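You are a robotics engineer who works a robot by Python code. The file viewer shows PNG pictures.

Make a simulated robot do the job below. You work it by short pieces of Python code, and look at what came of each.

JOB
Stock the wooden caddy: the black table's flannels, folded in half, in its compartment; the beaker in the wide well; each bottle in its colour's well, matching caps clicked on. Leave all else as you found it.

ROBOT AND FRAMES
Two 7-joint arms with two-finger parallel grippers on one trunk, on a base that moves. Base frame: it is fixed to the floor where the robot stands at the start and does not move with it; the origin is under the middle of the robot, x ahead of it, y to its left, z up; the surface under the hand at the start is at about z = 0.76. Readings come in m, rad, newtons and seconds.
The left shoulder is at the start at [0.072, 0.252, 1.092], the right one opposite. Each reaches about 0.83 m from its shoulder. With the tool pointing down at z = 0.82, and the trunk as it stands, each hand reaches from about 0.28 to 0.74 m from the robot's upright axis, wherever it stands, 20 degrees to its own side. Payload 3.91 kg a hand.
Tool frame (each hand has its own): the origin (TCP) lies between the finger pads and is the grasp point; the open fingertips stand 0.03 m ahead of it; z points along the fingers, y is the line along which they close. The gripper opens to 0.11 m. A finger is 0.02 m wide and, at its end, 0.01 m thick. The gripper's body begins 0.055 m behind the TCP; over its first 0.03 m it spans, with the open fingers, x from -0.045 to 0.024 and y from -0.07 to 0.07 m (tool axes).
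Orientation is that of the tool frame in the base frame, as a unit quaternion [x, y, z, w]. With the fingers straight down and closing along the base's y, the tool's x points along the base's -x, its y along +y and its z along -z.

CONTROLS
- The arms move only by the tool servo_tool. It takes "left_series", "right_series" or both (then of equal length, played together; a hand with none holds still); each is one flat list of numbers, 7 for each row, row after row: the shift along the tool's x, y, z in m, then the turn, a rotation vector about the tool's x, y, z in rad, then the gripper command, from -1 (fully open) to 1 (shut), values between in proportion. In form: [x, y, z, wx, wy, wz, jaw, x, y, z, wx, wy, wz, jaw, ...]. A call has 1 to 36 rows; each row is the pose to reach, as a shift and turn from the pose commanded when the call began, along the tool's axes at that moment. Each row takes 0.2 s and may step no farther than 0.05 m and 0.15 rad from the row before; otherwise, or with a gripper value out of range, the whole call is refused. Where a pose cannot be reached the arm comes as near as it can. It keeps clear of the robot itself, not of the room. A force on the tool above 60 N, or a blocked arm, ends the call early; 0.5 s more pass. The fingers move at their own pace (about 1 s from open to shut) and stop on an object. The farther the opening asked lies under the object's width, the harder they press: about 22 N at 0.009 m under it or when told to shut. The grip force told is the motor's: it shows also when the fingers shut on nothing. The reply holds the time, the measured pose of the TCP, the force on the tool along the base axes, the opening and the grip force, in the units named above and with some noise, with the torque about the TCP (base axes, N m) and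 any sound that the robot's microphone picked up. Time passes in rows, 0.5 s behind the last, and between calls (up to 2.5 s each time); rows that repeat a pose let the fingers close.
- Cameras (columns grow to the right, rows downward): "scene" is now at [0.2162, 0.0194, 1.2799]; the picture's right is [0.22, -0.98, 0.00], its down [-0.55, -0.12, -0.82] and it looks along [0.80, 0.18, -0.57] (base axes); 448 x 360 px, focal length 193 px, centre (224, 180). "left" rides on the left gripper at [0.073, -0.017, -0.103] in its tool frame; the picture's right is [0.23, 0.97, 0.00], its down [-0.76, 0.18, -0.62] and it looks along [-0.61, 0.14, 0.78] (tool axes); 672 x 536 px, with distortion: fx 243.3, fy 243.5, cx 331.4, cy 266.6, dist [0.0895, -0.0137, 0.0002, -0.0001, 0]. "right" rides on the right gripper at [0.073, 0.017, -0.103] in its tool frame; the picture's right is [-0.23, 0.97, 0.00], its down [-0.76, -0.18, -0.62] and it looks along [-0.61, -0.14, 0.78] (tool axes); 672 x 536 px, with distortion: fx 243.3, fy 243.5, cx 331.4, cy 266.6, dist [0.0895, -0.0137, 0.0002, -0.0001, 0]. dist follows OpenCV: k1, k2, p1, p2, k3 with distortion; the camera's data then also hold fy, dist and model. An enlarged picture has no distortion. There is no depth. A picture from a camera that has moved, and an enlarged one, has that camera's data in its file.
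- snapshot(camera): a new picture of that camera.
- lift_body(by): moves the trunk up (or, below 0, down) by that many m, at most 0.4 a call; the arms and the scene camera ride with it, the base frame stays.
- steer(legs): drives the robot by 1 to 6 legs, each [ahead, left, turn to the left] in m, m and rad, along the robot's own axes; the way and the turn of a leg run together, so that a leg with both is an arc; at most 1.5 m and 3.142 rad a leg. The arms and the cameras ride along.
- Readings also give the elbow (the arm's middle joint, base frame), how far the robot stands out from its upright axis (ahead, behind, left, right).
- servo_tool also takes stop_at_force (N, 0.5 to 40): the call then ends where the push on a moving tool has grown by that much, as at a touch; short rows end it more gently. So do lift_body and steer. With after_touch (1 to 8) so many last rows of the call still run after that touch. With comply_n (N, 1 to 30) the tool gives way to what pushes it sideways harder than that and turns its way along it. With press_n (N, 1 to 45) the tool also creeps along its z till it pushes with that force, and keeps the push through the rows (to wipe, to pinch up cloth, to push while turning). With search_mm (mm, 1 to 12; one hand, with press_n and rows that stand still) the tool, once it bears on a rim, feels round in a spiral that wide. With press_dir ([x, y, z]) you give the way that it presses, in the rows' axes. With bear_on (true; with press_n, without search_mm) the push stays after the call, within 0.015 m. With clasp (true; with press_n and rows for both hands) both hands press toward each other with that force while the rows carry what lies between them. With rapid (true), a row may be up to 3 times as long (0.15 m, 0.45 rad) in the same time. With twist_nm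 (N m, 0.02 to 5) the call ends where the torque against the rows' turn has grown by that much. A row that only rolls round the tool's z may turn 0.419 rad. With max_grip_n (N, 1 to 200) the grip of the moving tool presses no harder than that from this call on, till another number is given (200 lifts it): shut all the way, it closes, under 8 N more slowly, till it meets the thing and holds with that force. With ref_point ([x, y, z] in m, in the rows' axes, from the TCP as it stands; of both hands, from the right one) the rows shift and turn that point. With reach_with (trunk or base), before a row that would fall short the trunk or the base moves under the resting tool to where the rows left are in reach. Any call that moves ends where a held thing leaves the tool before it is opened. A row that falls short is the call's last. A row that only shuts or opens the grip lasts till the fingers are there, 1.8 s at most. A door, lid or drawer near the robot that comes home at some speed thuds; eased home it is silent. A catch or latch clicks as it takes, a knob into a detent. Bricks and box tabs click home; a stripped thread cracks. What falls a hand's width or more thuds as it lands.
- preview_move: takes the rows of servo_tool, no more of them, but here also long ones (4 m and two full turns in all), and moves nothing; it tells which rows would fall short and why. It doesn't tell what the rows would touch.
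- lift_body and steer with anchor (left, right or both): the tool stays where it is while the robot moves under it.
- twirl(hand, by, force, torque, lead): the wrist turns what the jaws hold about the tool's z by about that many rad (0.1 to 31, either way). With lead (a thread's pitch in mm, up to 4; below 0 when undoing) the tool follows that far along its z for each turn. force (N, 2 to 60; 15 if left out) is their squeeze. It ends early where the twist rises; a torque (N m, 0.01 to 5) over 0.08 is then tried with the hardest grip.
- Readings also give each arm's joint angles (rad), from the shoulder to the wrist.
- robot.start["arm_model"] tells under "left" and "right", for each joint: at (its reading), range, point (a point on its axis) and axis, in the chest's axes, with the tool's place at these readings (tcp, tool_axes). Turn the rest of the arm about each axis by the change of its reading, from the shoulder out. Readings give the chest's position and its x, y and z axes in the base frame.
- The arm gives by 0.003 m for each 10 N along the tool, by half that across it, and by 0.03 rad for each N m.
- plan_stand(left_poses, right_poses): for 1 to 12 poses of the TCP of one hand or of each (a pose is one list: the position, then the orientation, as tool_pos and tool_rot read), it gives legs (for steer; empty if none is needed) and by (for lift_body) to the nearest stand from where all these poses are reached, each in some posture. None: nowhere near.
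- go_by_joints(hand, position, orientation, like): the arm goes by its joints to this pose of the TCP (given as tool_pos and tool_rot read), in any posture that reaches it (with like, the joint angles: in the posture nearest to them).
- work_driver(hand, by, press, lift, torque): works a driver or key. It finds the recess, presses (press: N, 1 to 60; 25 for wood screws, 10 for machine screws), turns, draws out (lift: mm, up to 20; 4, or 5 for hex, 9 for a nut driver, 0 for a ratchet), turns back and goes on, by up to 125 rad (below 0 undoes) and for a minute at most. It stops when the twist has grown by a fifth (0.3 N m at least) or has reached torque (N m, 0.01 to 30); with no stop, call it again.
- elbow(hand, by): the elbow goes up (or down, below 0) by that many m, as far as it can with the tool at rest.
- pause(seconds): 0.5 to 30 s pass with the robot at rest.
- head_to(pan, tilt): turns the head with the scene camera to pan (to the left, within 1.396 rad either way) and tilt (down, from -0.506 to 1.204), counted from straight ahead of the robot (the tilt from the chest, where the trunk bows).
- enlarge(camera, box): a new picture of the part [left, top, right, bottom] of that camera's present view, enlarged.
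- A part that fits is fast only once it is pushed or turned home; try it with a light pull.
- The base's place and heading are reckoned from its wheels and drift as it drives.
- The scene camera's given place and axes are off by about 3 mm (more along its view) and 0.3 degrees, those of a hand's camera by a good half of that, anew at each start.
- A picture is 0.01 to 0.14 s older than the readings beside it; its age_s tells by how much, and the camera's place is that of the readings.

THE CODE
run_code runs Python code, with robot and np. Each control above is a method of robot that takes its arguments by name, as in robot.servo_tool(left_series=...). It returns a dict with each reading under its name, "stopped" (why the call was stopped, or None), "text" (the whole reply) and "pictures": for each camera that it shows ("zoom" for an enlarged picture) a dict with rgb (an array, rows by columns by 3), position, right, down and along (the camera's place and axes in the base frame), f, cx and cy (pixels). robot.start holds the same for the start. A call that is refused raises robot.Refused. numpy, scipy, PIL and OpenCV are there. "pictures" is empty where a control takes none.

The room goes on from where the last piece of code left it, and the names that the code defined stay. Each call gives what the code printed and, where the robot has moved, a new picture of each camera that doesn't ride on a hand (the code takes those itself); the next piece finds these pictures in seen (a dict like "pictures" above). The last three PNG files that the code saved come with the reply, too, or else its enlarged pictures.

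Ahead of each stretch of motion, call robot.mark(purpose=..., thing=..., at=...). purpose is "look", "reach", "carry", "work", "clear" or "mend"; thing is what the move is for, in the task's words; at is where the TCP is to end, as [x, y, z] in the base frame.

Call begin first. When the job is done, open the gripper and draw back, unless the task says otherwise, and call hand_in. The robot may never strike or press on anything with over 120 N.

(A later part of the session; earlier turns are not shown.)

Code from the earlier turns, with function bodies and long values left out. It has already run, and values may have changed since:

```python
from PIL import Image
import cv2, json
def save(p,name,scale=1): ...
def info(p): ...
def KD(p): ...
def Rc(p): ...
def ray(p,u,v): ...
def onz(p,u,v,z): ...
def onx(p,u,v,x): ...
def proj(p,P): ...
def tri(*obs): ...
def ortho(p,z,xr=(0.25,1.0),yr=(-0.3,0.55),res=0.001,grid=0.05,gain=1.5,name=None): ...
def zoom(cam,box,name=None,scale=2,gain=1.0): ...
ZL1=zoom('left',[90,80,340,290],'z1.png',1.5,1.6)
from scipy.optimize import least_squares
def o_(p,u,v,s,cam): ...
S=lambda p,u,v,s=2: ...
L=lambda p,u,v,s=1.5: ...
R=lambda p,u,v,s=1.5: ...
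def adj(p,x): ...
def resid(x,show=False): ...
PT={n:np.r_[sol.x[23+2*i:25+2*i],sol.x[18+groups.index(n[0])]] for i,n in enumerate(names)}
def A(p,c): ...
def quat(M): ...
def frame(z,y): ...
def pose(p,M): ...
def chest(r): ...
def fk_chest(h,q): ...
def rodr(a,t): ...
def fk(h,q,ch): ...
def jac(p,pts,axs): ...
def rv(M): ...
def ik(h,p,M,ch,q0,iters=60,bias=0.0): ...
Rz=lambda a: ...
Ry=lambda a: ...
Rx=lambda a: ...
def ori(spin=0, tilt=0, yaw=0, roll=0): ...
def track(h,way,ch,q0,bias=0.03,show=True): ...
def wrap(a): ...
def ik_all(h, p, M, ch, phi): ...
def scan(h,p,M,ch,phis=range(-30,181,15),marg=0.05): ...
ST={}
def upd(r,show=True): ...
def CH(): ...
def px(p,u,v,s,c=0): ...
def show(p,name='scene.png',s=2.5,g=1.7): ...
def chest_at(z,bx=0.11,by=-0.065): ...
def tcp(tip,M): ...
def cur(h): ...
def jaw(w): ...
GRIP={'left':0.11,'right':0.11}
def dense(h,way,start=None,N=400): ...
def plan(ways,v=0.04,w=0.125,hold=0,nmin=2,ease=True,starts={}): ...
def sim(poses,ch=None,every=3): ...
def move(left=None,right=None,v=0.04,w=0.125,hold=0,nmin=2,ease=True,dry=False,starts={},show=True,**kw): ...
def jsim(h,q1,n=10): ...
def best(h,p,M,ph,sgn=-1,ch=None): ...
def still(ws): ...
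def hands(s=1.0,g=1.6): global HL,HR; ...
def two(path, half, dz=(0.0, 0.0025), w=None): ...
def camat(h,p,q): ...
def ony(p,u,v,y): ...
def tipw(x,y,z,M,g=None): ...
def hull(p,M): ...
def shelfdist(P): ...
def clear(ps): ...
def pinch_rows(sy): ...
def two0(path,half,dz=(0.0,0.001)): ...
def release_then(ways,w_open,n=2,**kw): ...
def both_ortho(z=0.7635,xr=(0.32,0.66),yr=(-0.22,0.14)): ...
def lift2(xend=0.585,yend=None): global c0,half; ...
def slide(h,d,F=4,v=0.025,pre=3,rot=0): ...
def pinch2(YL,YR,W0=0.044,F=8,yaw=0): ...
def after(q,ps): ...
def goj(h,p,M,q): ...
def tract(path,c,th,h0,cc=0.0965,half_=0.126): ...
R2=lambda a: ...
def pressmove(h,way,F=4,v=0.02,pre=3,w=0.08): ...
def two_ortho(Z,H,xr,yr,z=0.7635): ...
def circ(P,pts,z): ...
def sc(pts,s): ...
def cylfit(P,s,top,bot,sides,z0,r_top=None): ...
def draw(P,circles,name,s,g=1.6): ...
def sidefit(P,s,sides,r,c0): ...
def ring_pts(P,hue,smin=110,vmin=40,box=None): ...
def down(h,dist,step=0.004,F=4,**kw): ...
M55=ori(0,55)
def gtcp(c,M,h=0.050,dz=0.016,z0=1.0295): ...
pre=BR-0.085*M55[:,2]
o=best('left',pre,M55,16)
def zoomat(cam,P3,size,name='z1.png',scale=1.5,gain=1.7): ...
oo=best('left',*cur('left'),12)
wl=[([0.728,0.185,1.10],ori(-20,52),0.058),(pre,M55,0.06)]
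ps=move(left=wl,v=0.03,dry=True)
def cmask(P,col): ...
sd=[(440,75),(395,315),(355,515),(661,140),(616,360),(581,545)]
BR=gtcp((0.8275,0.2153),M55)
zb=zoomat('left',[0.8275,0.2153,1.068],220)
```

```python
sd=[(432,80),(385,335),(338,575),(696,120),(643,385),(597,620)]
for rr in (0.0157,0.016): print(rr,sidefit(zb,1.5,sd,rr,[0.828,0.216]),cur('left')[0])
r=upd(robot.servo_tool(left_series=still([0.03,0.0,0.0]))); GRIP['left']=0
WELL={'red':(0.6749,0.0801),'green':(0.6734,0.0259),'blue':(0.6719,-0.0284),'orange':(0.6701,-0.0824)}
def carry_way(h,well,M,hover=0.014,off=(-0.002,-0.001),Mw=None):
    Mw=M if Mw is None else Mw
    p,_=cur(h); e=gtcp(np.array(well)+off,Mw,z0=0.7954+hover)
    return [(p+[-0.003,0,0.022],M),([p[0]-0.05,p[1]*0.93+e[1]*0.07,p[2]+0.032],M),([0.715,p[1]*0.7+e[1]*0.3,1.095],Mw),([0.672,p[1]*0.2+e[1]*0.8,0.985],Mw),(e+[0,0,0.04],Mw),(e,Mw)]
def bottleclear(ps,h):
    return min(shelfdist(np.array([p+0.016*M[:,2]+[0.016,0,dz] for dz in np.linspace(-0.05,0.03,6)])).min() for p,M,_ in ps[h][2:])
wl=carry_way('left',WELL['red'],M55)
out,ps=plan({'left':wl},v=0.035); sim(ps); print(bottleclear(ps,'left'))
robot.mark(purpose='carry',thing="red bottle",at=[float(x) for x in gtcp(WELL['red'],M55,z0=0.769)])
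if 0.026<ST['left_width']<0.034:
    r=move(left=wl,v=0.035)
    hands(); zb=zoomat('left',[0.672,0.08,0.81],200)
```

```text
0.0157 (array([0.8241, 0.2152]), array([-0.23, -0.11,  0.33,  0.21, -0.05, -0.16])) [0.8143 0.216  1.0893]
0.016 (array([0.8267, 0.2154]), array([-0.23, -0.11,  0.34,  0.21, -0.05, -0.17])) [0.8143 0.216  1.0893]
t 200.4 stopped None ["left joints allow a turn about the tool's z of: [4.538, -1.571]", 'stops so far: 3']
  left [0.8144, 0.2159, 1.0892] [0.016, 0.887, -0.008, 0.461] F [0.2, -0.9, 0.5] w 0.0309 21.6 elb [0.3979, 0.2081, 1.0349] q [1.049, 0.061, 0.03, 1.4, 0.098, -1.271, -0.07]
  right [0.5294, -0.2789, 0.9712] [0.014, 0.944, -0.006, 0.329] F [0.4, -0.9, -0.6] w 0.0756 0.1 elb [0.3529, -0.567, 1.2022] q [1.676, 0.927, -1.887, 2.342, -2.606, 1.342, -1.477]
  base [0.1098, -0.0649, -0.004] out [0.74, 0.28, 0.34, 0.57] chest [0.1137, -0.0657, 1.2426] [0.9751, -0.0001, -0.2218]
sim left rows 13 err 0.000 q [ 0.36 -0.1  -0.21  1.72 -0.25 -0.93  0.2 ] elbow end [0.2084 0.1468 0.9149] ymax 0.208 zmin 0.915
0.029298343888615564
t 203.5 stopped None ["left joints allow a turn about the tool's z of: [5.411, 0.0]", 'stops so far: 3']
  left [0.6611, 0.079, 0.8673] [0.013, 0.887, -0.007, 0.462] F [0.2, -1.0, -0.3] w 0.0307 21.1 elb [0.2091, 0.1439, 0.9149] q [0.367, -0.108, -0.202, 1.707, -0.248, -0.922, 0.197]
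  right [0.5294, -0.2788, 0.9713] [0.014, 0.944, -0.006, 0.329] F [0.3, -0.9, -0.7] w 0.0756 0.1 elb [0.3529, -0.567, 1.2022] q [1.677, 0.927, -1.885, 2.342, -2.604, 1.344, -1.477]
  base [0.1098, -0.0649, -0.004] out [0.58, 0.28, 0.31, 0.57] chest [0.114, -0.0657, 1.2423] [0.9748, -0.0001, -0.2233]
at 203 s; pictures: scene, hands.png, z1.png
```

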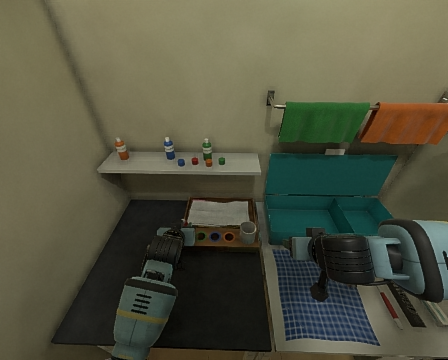

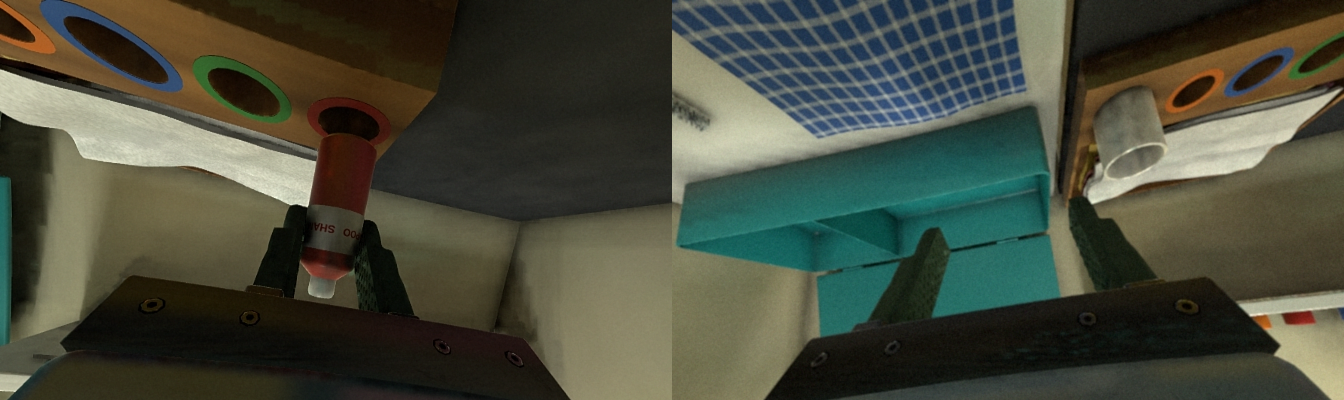

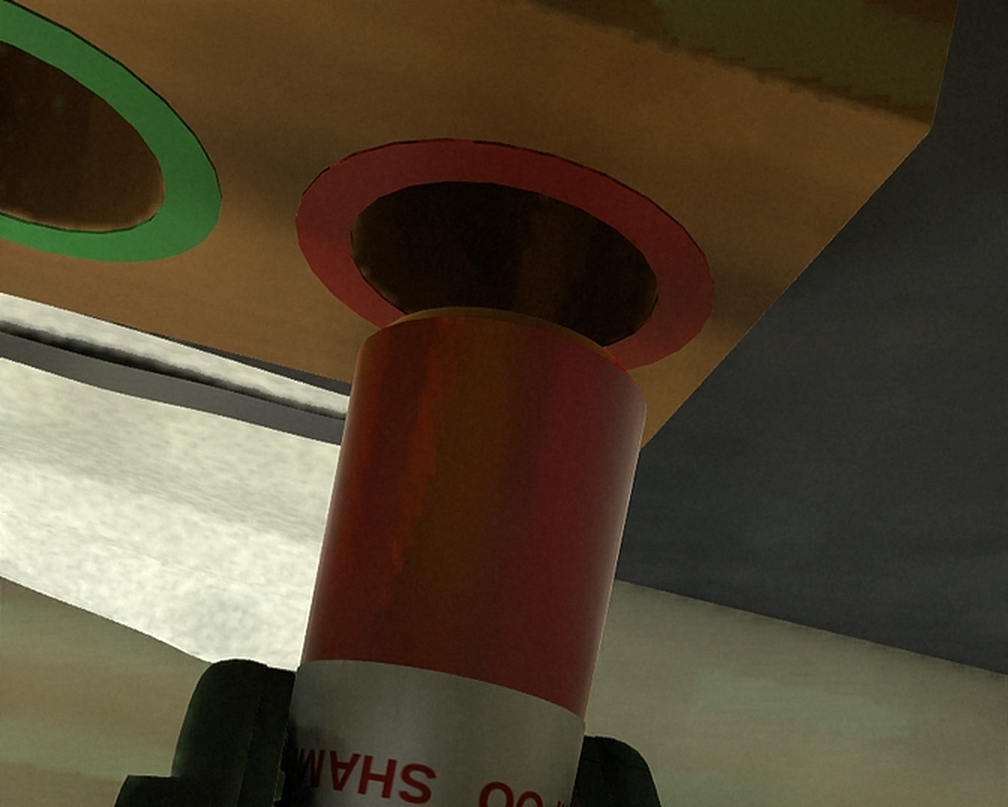

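```python
def ring_contour(P,col,near3,zr=0.7954,rmin=0.0205,rmax=0.028):
    m=cmask(P,col).astype(np.uint8)
    cs,_=cv2.findContours(m,cv2.RETR_LIST,cv2.CHAIN_APPROX_NONE)
    pts=np.vstack([c[:,0,:] for c in cs if len(c)>30]).astype(float)
    H_,W_=m.shape; pts=pts[(pts[:,0]>1)&(pts[:,1]>1)&(pts[:,0]<W_-2)&(pts[:,1]<H_-2)][::2]
    Q=np.array([onz(P,u,v,zr)[:2] for u,v in pts]); c=np.array(near3[:2],float); rr=0.0235
    for tol in (0.0045,0.002,0.0008):
        k=np.abs(np.linalg.norm(Q-c,axis=1)-rr)<tol
        if tol>0.003: k&=np.linalg.norm(Q-c,axis=1)>rmin
        s=least_squares(lambda x:(np.linalg.norm(Q[k]-x[:2],axis=1)-x[2])*1000,[*c,rr],loss='soft_l1',f_scale=0.3,x_scale=0.001); c=s.x[:2]; rr=s.x[2]
    return s.x,pts[k]
for col in ('green','blue','orange'): print(col,ring_contour(A(ZL1,1),col,PT['k:'+col])[0])
zg=zoom('left',[30,0,310,140],'z2.png',1.5,1.7)
gx,gp=ring_contour(zg,'green',np.array(WELL['green'])-[0.002,0.001]); bx,bp=ring_contour(zg,'blue',np.array(WELL['blue'])-[0.002,0.001])
ro=sc([(296,225),(310,183),(360,152),(450,139),(550,157),(640,200),(700,255),(712,295),(695,338),(650,363),(320,283),(370,320)],1.5)
ri=sc([(352,240),(372,205),(430,183),(500,184),(580,208),(640,252),(657,290),(645,322),(365,283)],1.5)
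for z in (0.793,0.7954,0.797):
    g_,b_,r_=circ(zg,gp,z),circ(zg,bp,z),circ(zb,ro,z); print(z,g_,b_,r_,circ(zb,ri,z),'pitch %.4f %.4f'%(np.linalg.norm(g_[:2]-b_[:2]),np.linalg.norm(g_[:2]-r_[:2])))
sd=[(357,365),(330,505),(302,655),(646,410),(617,560),(586,715)]
print('bottle',sidefit(zb,1.5,sd,0.016,[0.674,0.079]),'nominal',cur('left')[0]+0.016*cur('left')[1][:,2])
```

```text
green [0.6746 0.0239 0.0219]
blue [ 0.6729 -0.0301  0.0221]
orange [ 0.6713 -0.0841  0.0232]
0.793 [0.68   0.0212 0.0238] [ 0.6772 -0.0352  0.0235] [0.6833 0.0783 0.0244] [0.6834 0.0784 0.0182] pitch 0.0565 0.0572
0.7954 [0.6753 0.0226 0.023 ] [ 0.6726 -0.032   0.0227] [0.6785 0.0779 0.0237] [0.6786 0.078  0.0176] pitch 0.0547 0.0554
0.797 [0.6722 0.0236 0.0225] [ 0.6696 -0.0298  0.0222] [0.6753 0.0777 0.0231] [0.6754 0.0778 0.0172] pitch 0.0534 0.0542
bottle (array([0.6734, 0.0797]), array([-0.14,  0.03,  0.11,  0.04,  0.04, -0.07])) nominal [0.6742 0.0786 0.8581]
at 203 s; pictures: z2.png
```

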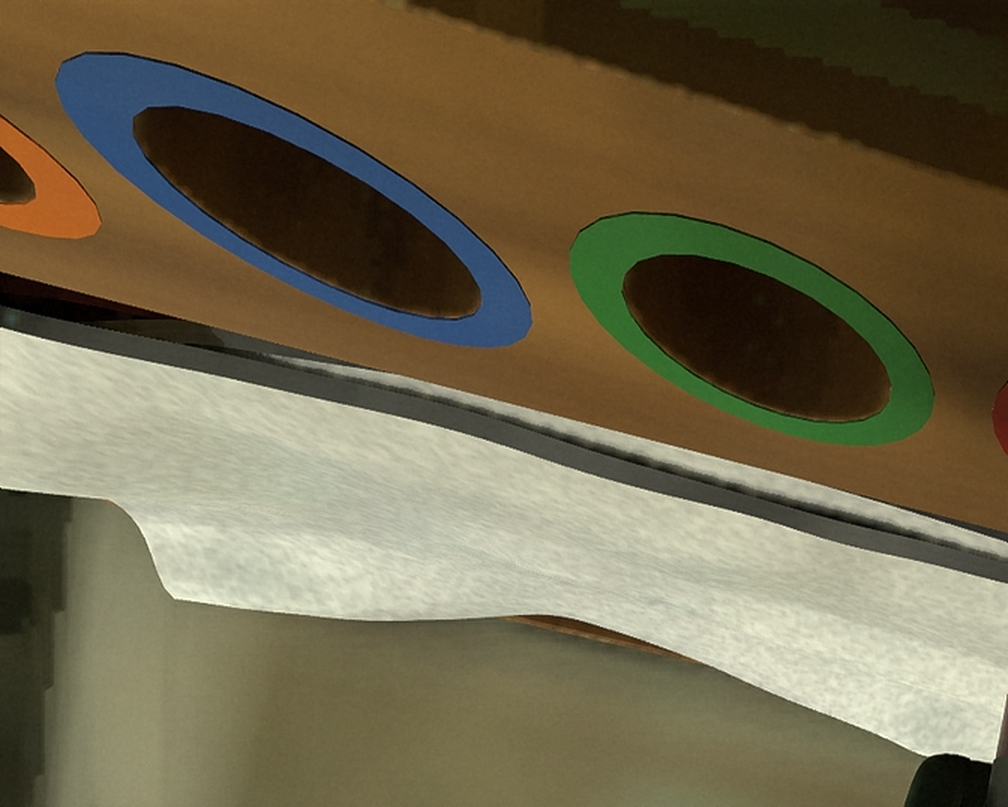

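```python
Zc=zoom('scene',[165,205,240,265],'z1.png',2.4,1.9)
bp_=sc([(365,340),(400,322),(450,317),(510,322),(560,337),(610,365),(640,392)],1.5)
for z in (0.809,0.811,0.813,0.815): print(z,circ(zb,bp_,z))
```

```text
0.809 [0.6757 0.0796 0.0162]
0.811 [0.6709 0.0792 0.0156]
0.813 [0.6661 0.0788 0.0151]
0.815 [0.6613 0.0783 0.0145]
at 203 s; pictures: z1.png
```

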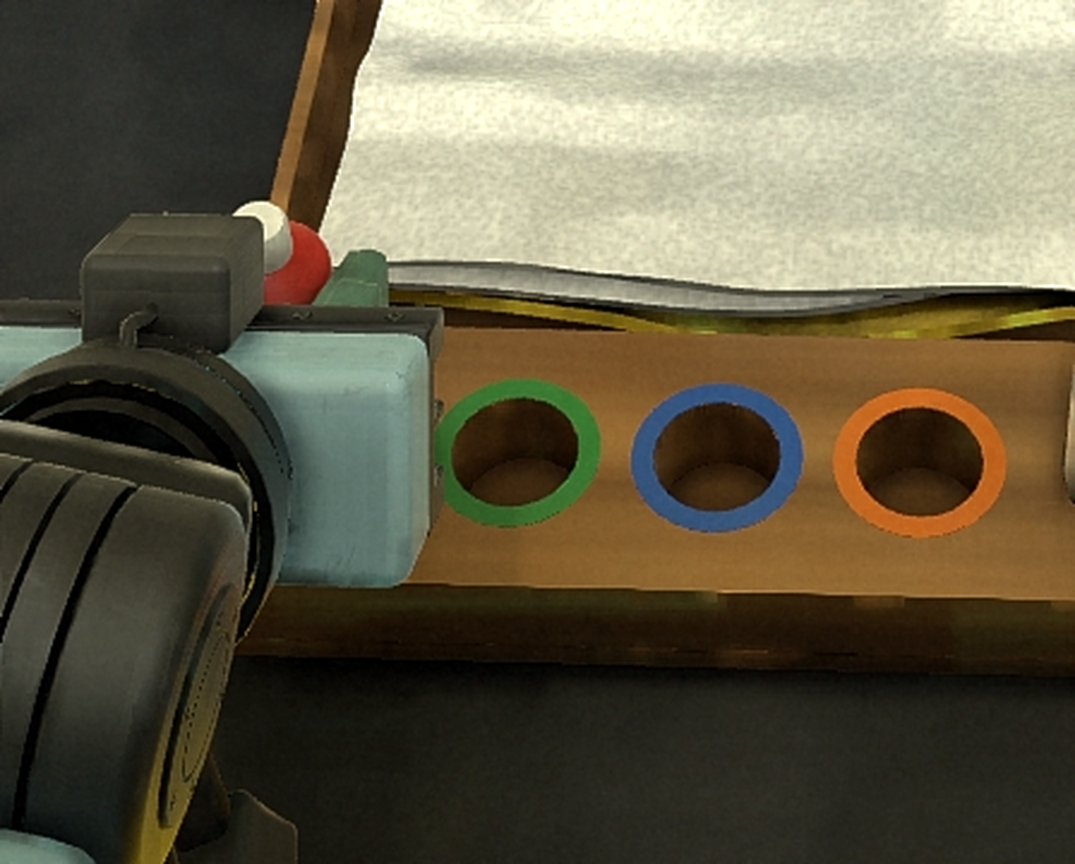

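```python
S=robot.snapshot(camera='scene')['pictures']['scene']
Image.fromarray(S['rgb']).resize((1344,1080),Image.LANCZOS).save('scene.png')
L=robot.snapshot(camera='left')['pictures']['left']
Image.fromarray(L['rgb']).resize((1344,1072),Image.LANCZOS).save('left.png')
print(ST['head pan, tilt'],S['position'],L['position'])
```

```text
[0.0, 0.679] [ 0.2388 -0.0657  1.4312] [0.5339 0.067  0.8678]
at 203 s; pictures: scene.png, left.png
```

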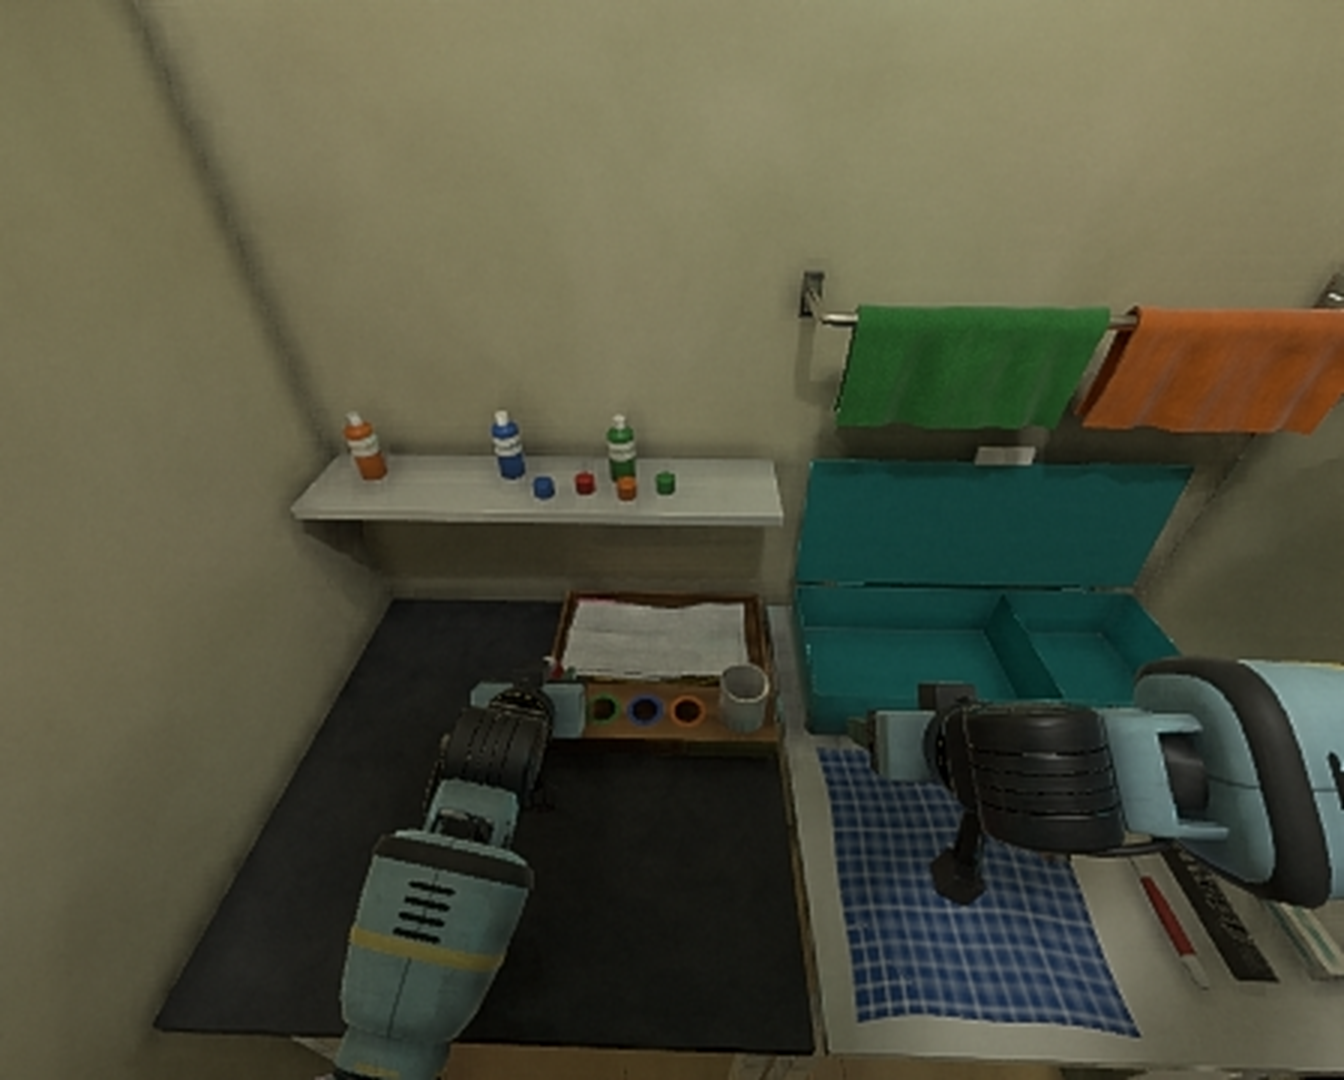

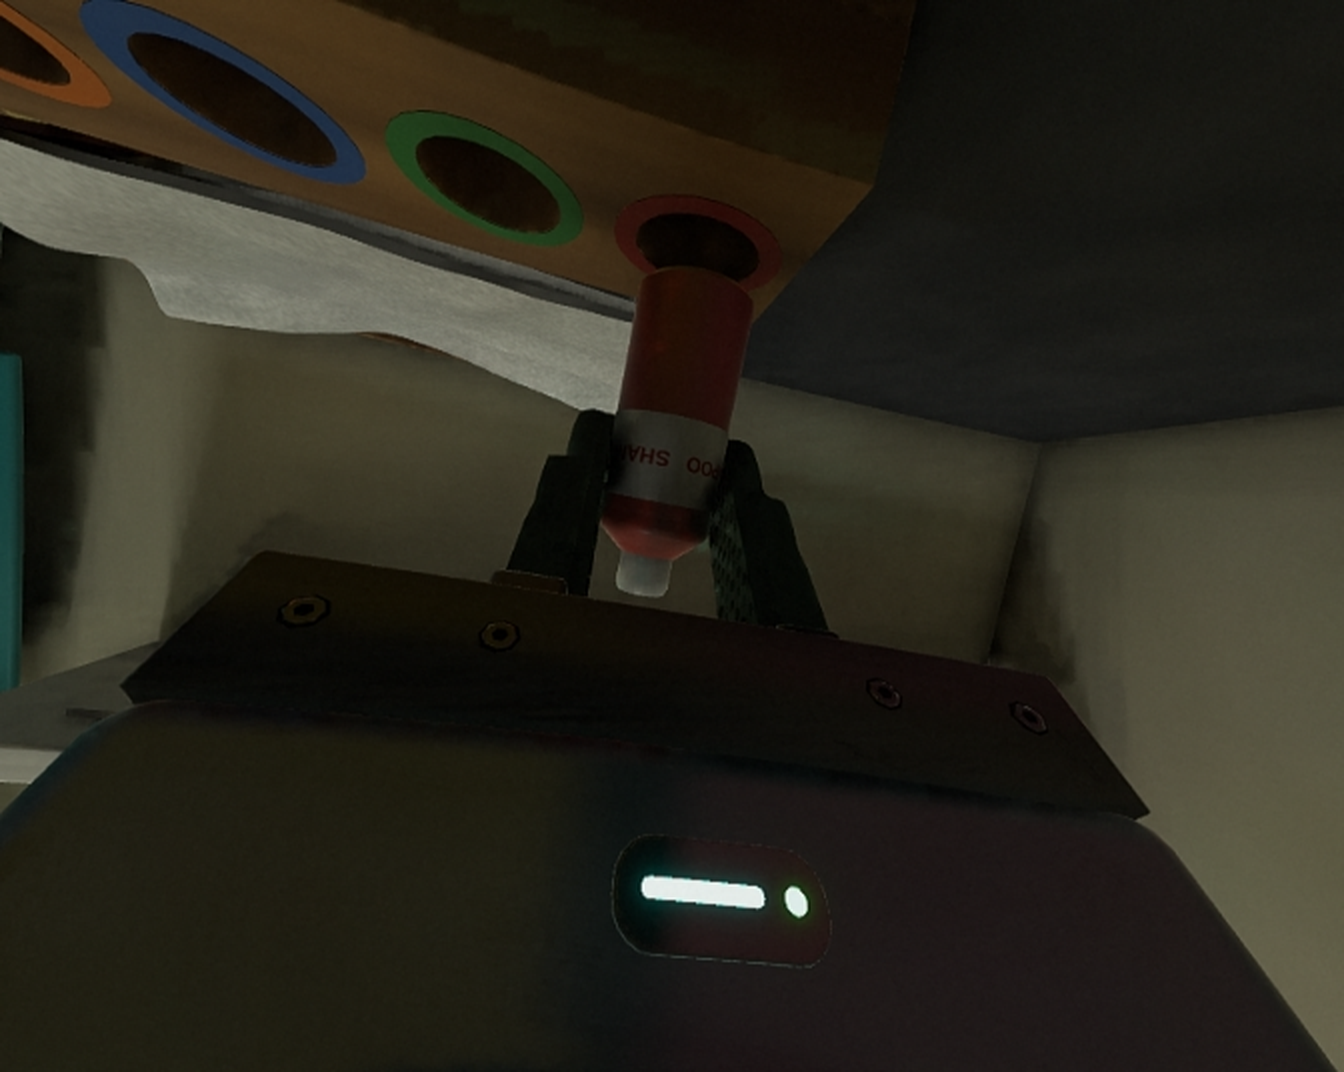

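```python
p,M=cur('left')
e=p+[0.003,-0.0019,-0.0095]
robot.mark(purpose='carry',thing='red bottle',at=[float(x) for x in e+[0,0,-0.03]])
move(left=[(p+[0.0025,-0.0016,-0.004],M55),(e,M55)],v=0.006,nmin=2,ease=False)
hands()
Z=zoomat('left',[0.675,0.078,0.803],112,'z1.png',scale=1.8,gain=2.2)
print(Z['rgb'].shape)
```

```text
t 204.1 stopped None ["left joints allow a turn about the tool's z of: [5.411, 0.0]", 'stops so far: 3']
  left [0.6642, 0.0777, 0.8581] [0.013, 0.887, -0.007, 0.462] F [0.1, -0.9, -0.3] w 0.0307 21.3 elb [0.2109, 0.143, 0.915] q [0.372, -0.112, -0.201, 1.672, -0.255, -0.89, 0.206]
  right [0.5294, -0.2788, 0.9711] [0.014, 0.945, -0.006, 0.328] F [0.5, -0.9, -0.5] w 0.0756 0.1 elb [0.3529, -0.567, 1.2022] q [1.677, 0.927, -1.885, 2.342, -2.604, 1.344, -1.477]
  base [0.1098, -0.0649, -0.004] out [0.59, 0.28, 0.31, 0.57] chest [0.1141, -0.0656, 1.2423] [0.9747, -0.0001, -0.2234]
(538, 672, 3)
at 204 s; pictures: scene, hands.png, z1.png
```

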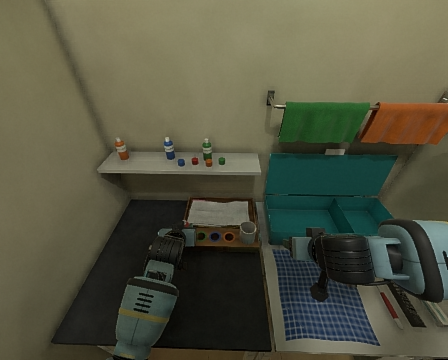

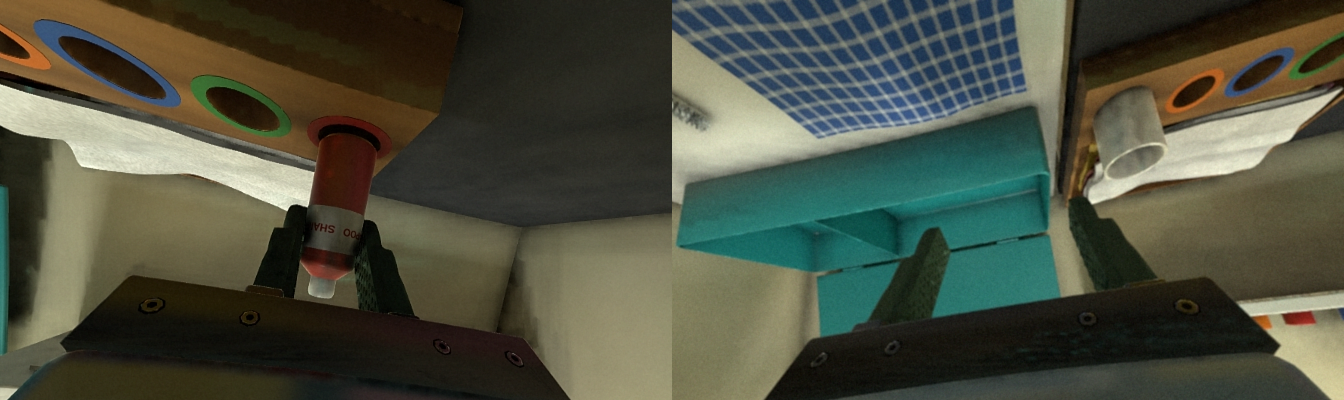

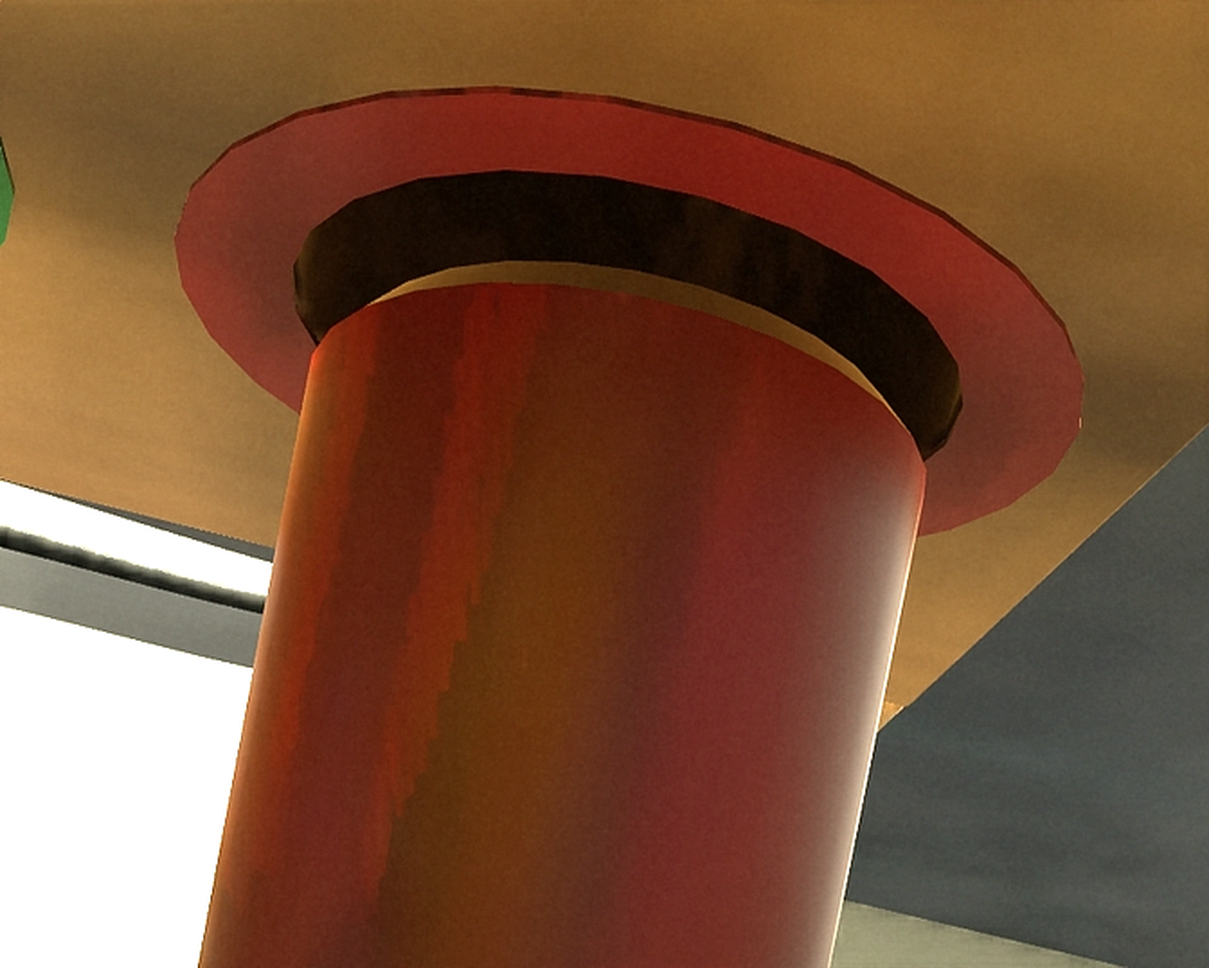

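```python
s=1.8
outer=[(176,243),(190,190),(235,143),(310,107),(400,91),(495,87),(610,96),(740,123),(850,163),(945,215),(1020,270),(1066,327),(1083,385),(1078,430),(1055,472),(1000,510),(940,531),(290,408),(250,378),(205,325),(183,282)]
inner=[(294,275),(312,228),(358,199),(425,178),(510,171),(615,178),(705,198),(795,232),(872,277),(928,325),(958,370),(960,410),(945,445),(300,315)]
for z in (0.7954,0.797):
    print(z,circ(Z,sc(outer,s),z),circ(Z,sc(inner,s),z))
sides=[(312,360),(290,470),(260,625),(225,830),(203,955),(924,475),(912,540),(885,700),(860,830),(832,955)]
for r in (0.0155,0.0158,0.016,0.0163): print(r,sidefit(Z,s,sides,r,[0.675,0.078]))
base=[(335,325),(372,303),(430,290),(510,282),(600,289),(700,313),(790,347),(860,388),(905,428)]
for z in (0.800,0.802,0.804): print(z,circ(Z,sc(base,s),z))
bev=[(390,293),(445,270),(510,261),(590,266),(680,284),(770,317),(840,357)]
for z in (0.799,0.800,0.802): print(z,circ(Z,sc(bev,s),z))
```

```text
0.7954 [0.6786 0.0781 0.0239] [0.6791 0.0779 0.0177]
0.797 [0.675  0.0777 0.0233] [0.6755 0.0776 0.0172]
0.0155 (array([0.6719, 0.0777]), array([-0.09,  0.01,  0.1 ,  0.  , -0.03, -0.1 , -0.07,  0.12,  0.12, -0.07]))
0.0158 (array([0.6746, 0.0779]), array([-0.09,  0.01,  0.11,  0.  , -0.03, -0.1 , -0.07,  0.12,  0.12, -0.07]))
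0.016 (array([0.6763, 0.0781]), array([-0.09,  0.01,  0.11,  0.  , -0.03, -0.1 , -0.07,  0.12,  0.12, -0.07]))
0.0163 (array([0.6789, 0.0783]), array([-0.09,  0.01,  0.11,  0.  , -0.03, -0.1 , -0.08,  0.12,  0.13, -0.07]))
0.8 [0.6785 0.0781 0.0163]
0.802 [0.6736 0.0777 0.0157]
0.804 [0.6688 0.0772 0.0151]
0.799 [0.676  0.0778 0.0138]
0.8 [0.6736 0.0776 0.0136]
0.802 [0.669  0.0772 0.0131]
at 204 s; pictures: none, as the robot has not moved
```

```python
down('left',0.036,step=0.004,F=4)
hands()
Z=zoomat('left',[0.675,0.078,0.815],150,'z1.png',scale=1.4,gain=2.0)
```

```text
t 205.1 stopped stopped in row 3 (left hand): the force on the tool changed by as much as was asked; the commanded pose now lies on the row's line, as far along as the tool got ["left joints allow a turn about the tool's z of: [5.411, 0.0]", 'stops so far: 3', "stopped in row 3 (left hand): the force on the tool changed by as much as was asked; the commanded pose now lies on the row's line, as far along as the tool got"]
  left [0.6638, 0.0774, 0.8552] [0.013, 0.887, -0.007, 0.461] F [0.2, -0.9, -0.1] w 0.0307 21.4 elb [0.21, 0.1431, 0.9148] q [0.37, -0.112, -0.201, 1.665, -0.257, -0.883, 0.208]
  right [0.5293, -0.2788, 0.9712] [0.014, 0.944, -0.006, 0.329] F [0.3, -0.8, -0.4] w 0.0756 0.0 elb [0.3529, -0.567, 1.2022] q [1.677, 0.927, -1.885, 2.342, -2.604, 1.344, -1.477]
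  base [0.1099, -0.0649, -0.004] out [0.58, 0.28, 0.31, 0.57] chest [0.1139, -0.0657, 1.2422] [0.9747, -0.0001, -0.2234]
went down 0.0029 [0.05, 0.06, 0.09]
at 205 s; pictures: scene, hands.png, z1.png
```

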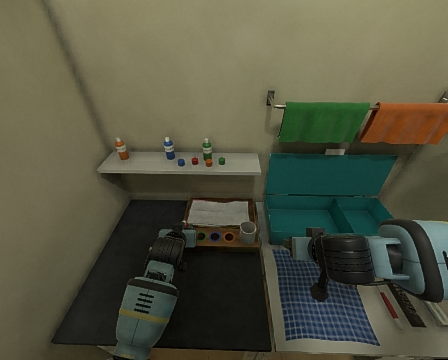

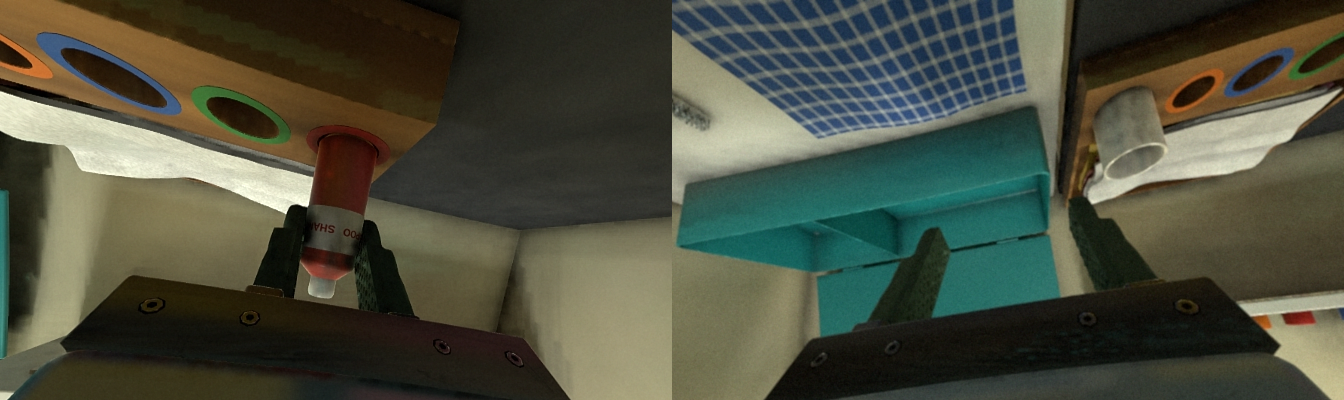

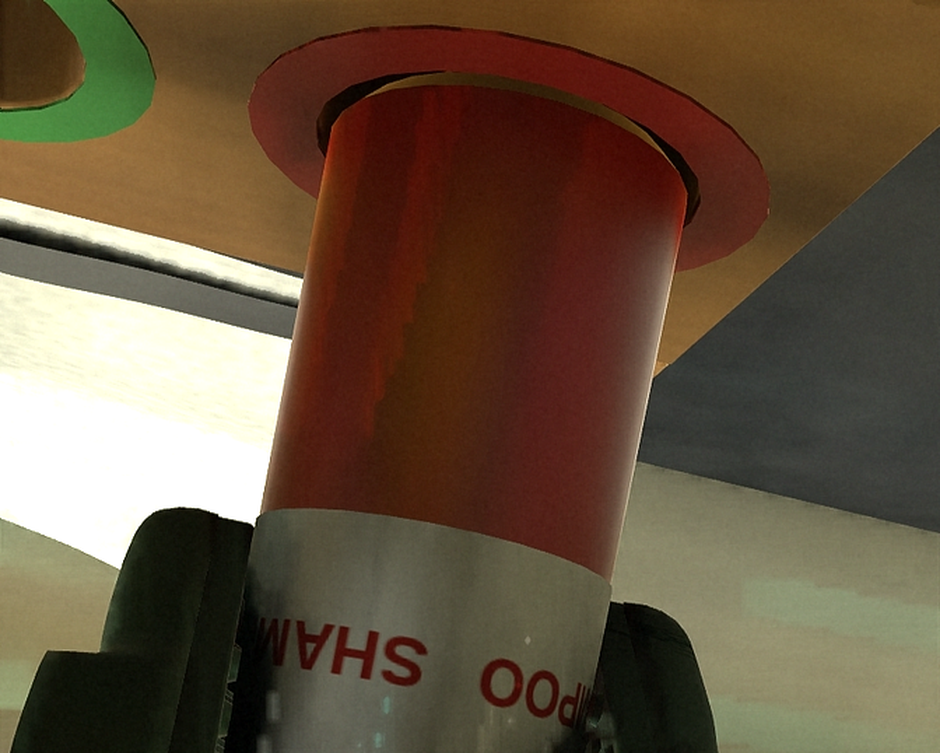

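```python
def shift_down(h,d,dist,step=0.004,F=4,up=0.0005,**kw):
    p,M=cur(h); n=int(np.ceil(dist/step)); j=jaw(GRIP[h]); d=np.array([d[0],d[1],up])
    P=[d,d] + [np.array([d[0],d[1],-dist*k/n]) for k in range(1,n+1)]
    rows=[float(x) for q in P for x in (*(M.T@q),0,0,0,j)]
    r=upd(robot.servo_tool(**{h+'_series':rows},stop_at_force=F,**kw)); print('moved',np.round(cur(h)[0]-p,4),ST[h+'_torque']); return r
shift_down('left',(0.0022,0.0002),0.032)
hands()
Z=zoomat('left',[0.675,0.078,0.815],150,'z1.png',scale=1.2,gain=2.0)
```

```text
t 206.5 stopped stopped in row 4 (left hand): the force on the tool changed by as much as was asked; the commanded pose now lies on the row's line, as far along as the tool got ["left joints allow a turn about the tool's z of: [5.411, 0.0]", 'stops so far: 3', "stopped in row 4 (left hand): the force on the tool changed by as much as was asked; the commanded pose now lies on the row's line, as far along as the tool got"]
  left [0.6666, 0.0771, 0.8563] [0.013, 0.886, -0.007, 0.464] F [0.0, -0.5, 0.7] w 0.0307 21.5 elb [0.212, 0.143, 0.9161] q [0.375, -0.113, -0.199, 1.656, -0.258, -0.874, 0.208]
  right [0.5293, -0.2788, 0.9711] [0.014, 0.944, -0.006, 0.329] F [0.3, -0.9, -0.4] w 0.0756 0.0 elb [0.3529, -0.567, 1.2022] q [1.677, 0.927, -1.885, 2.342, -2.604, 1.344, -1.477]
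  base [0.1098, -0.0649, -0.004] out [0.59, 0.28, 0.31, 0.57] chest [0.1139, -0.0657, 1.2422] [0.9747, -0.0001, -0.2234]
moved [ 0.0028 -0.0003  0.0011] [0.06, 0.03, 0.06]
at 206 s; pictures: scene, hands.png, z1.png
```

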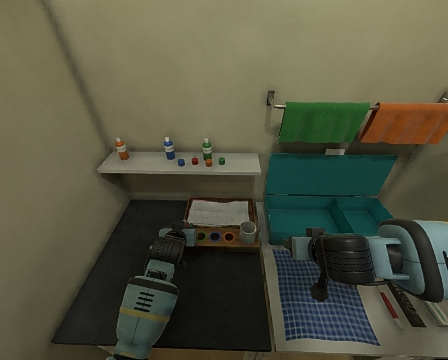

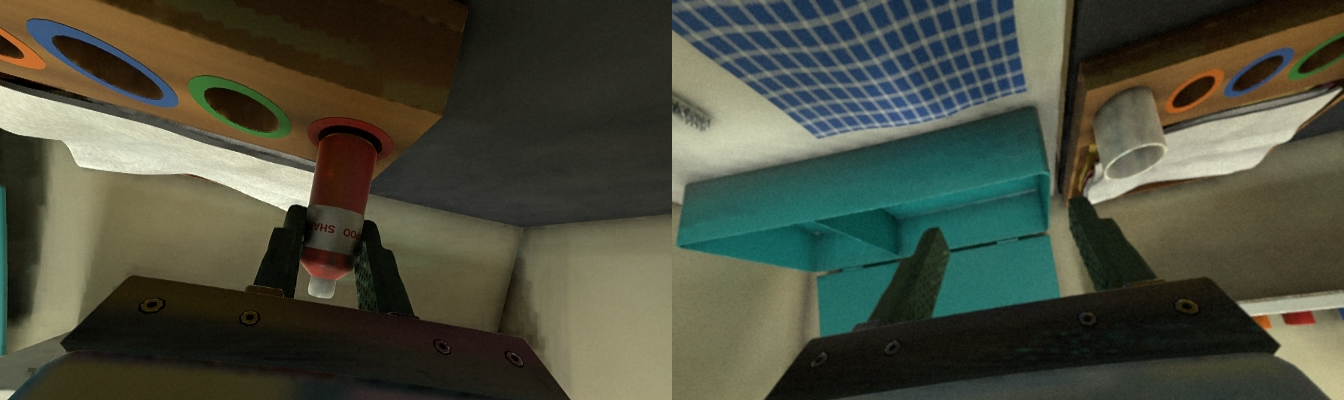

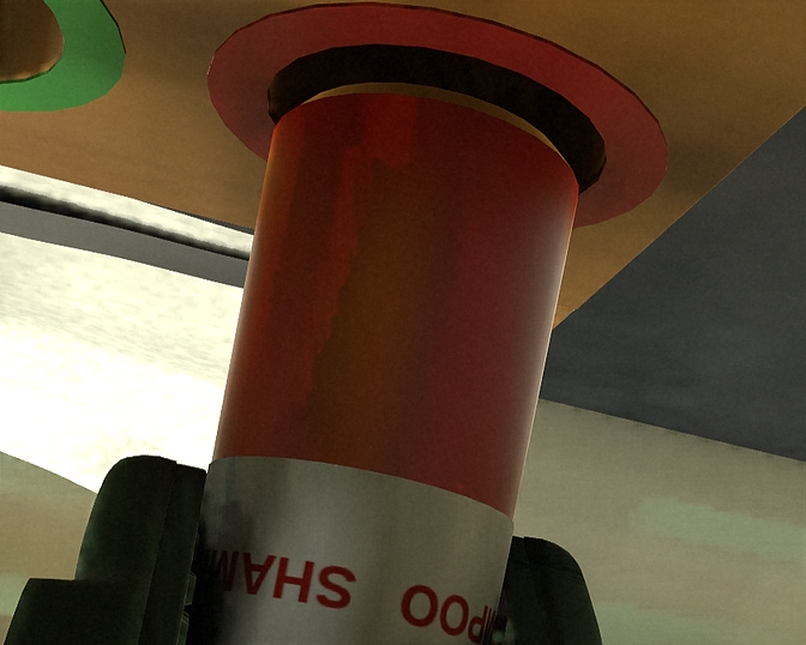

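```python
Z=zoomat('left',[0.675,0.078,0.800],112,'z1.png',scale=1.8,gain=2.4)
Zs=zoomat('scene',[0.675,0.06,0.82],75,'z2.png',scale=2.4,gain=1.5)
```

```text
at 206 s; pictures: z1.png, z2.png
```

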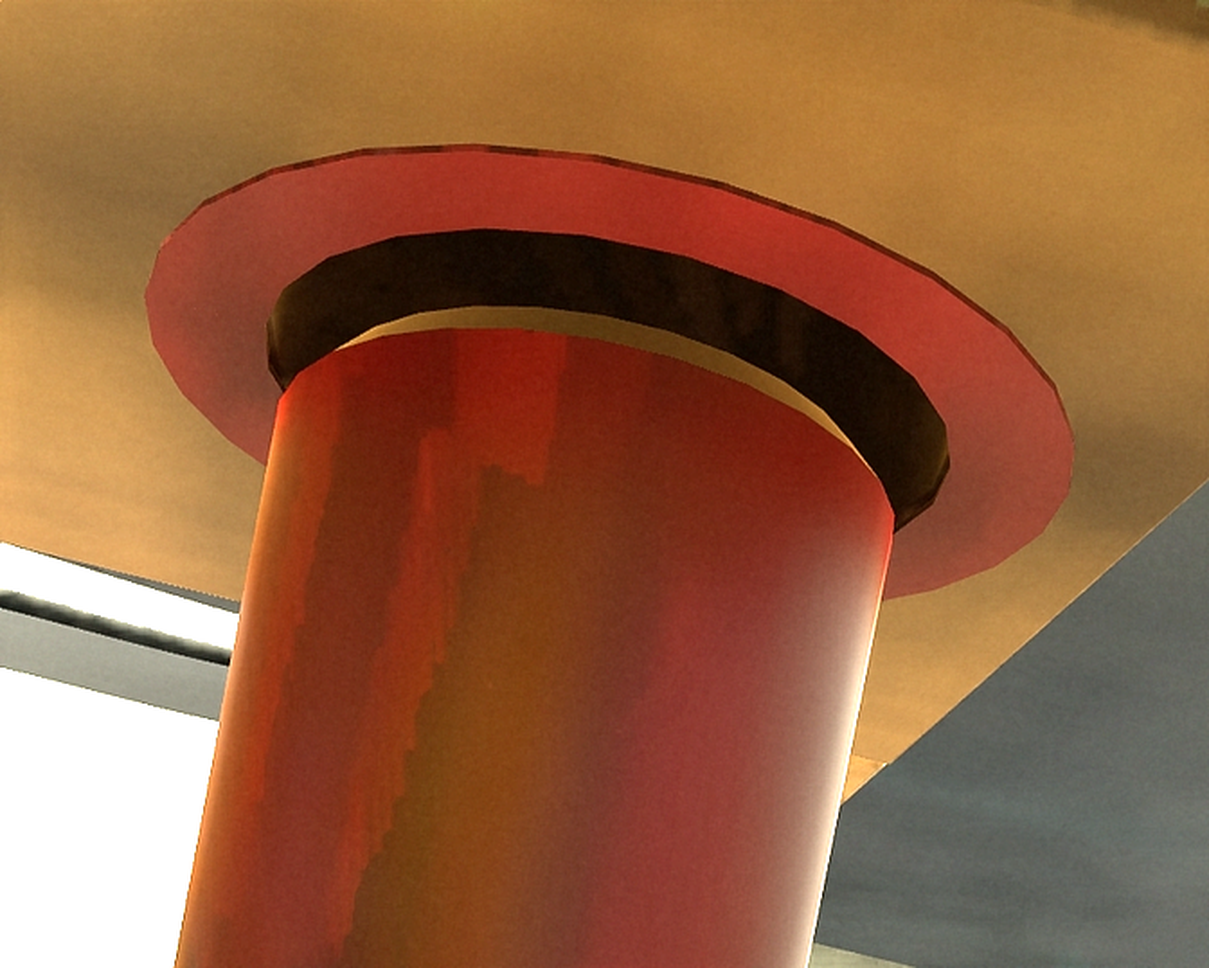

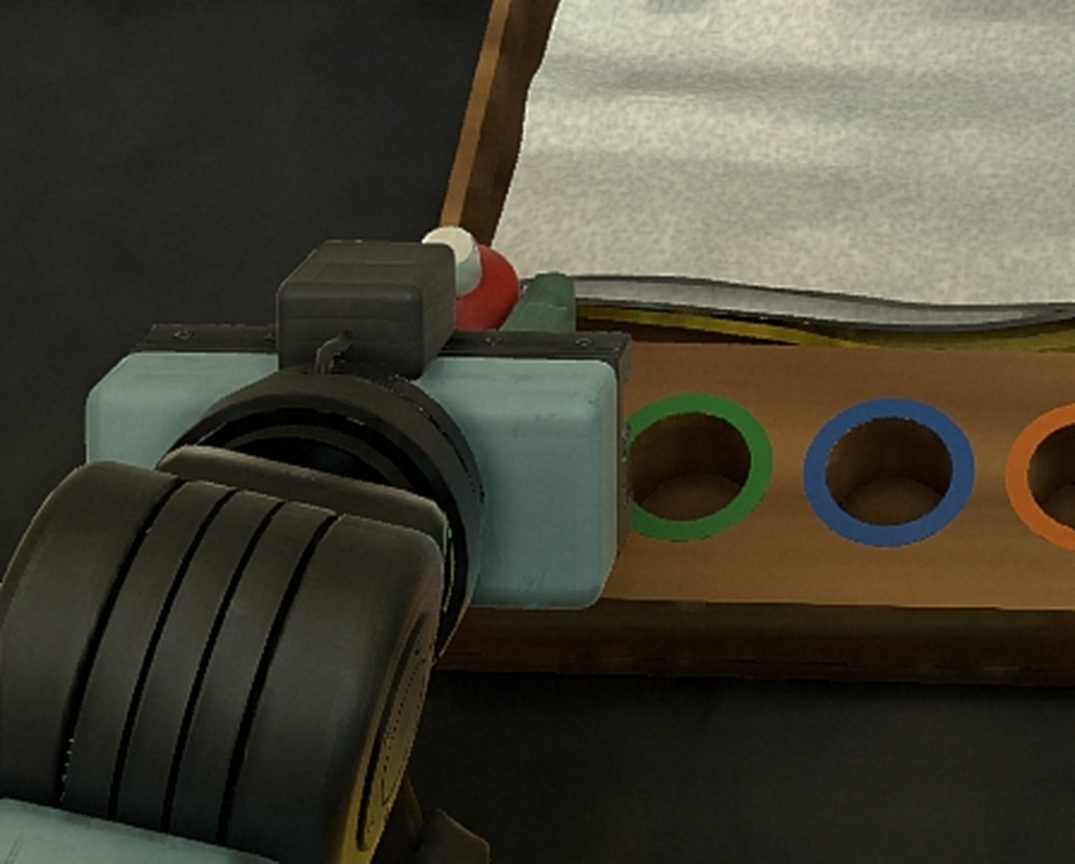

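```python
s=1.8
outer=[(146,300),(160,247),(203,204),(274,171),(363,151),(473,147),(595,157),(720,183),(835,224),(936,275),(1012,334),(1058,392),(1074,446),(1068,495),(1043,537),(1000,567),(900,597),(255,458),(220,433),(180,385),(153,340)]
inner=[(268,332),(283,290),(328,259),(395,238),(483,229),(585,236),(690,259),(783,293),(860,335),(917,383),(947,427),(950,468),(935,503),(271,368)]
for z in (0.7954,0.797):
    print(z,circ(Z,sc(outer,s),z),circ(Z,sc(inner,s),z))
sides=[(277,410),(265,470),(238,620),(205,800),(177,960),(893,540),(882,605),(845,795),(813,945)]
for r in (0.0155,0.0158,0.016,0.0163): print(r,sidefit(Z,s,sides,r,[0.675,0.078]))
base=[(297,372),(335,350),(390,335),(465,328),(560,333),(660,355),(750,388),(830,432),(877,475)]
for z in (0.797,0.799,0.800,0.801,0.802): print(z,circ(Z,sc(base,s),z))
bev=[(370,330),(420,313),(490,306),(570,311),(660,329),(745,359),(815,400)]
for z in (0.797,0.798,0.799,0.800): print(z,circ(Z,sc(bev,s),z))
```

```text
0.7954 [0.6794 0.0782 0.024 ] [0.6798 0.0781 0.0178]
0.797 [0.6757 0.0779 0.0234] [0.6761 0.0778 0.0174]
0.0155 (array([0.674 , 0.0772]), array([-0.04,  0.01,  0.01,  0.03, -0.01, -0.02,  0.06,  0.05, -0.09]))
0.0158 (array([0.6766, 0.0775]), array([-0.04,  0.01,  0.01,  0.03, -0.01, -0.02,  0.06,  0.05, -0.09]))
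0.016 (array([0.6784, 0.0776]), array([-0.04,  0.01,  0.01,  0.03, -0.01, -0.02,  0.06,  0.05, -0.09]))
0.0163 (array([0.681 , 0.0779]), array([-0.04,  0.01,  0.01,  0.03, -0.01, -0.02,  0.06,  0.05, -0.09]))
0.797 [0.6849 0.0781 0.0168]
0.799 [0.68   0.0776 0.0162]
0.8 [0.6776 0.0774 0.016 ]
0.801 [0.6751 0.0772 0.0157]
0.802 [0.6726 0.077  0.0154]
0.797 [0.68   0.0778 0.0143]
0.798 [0.6776 0.0776 0.0141]
0.799 [0.6752 0.0774 0.0138]
0.8 [0.6728 0.0772 0.0136]
at 206 s; pictures: none, as the robot has not moved
```

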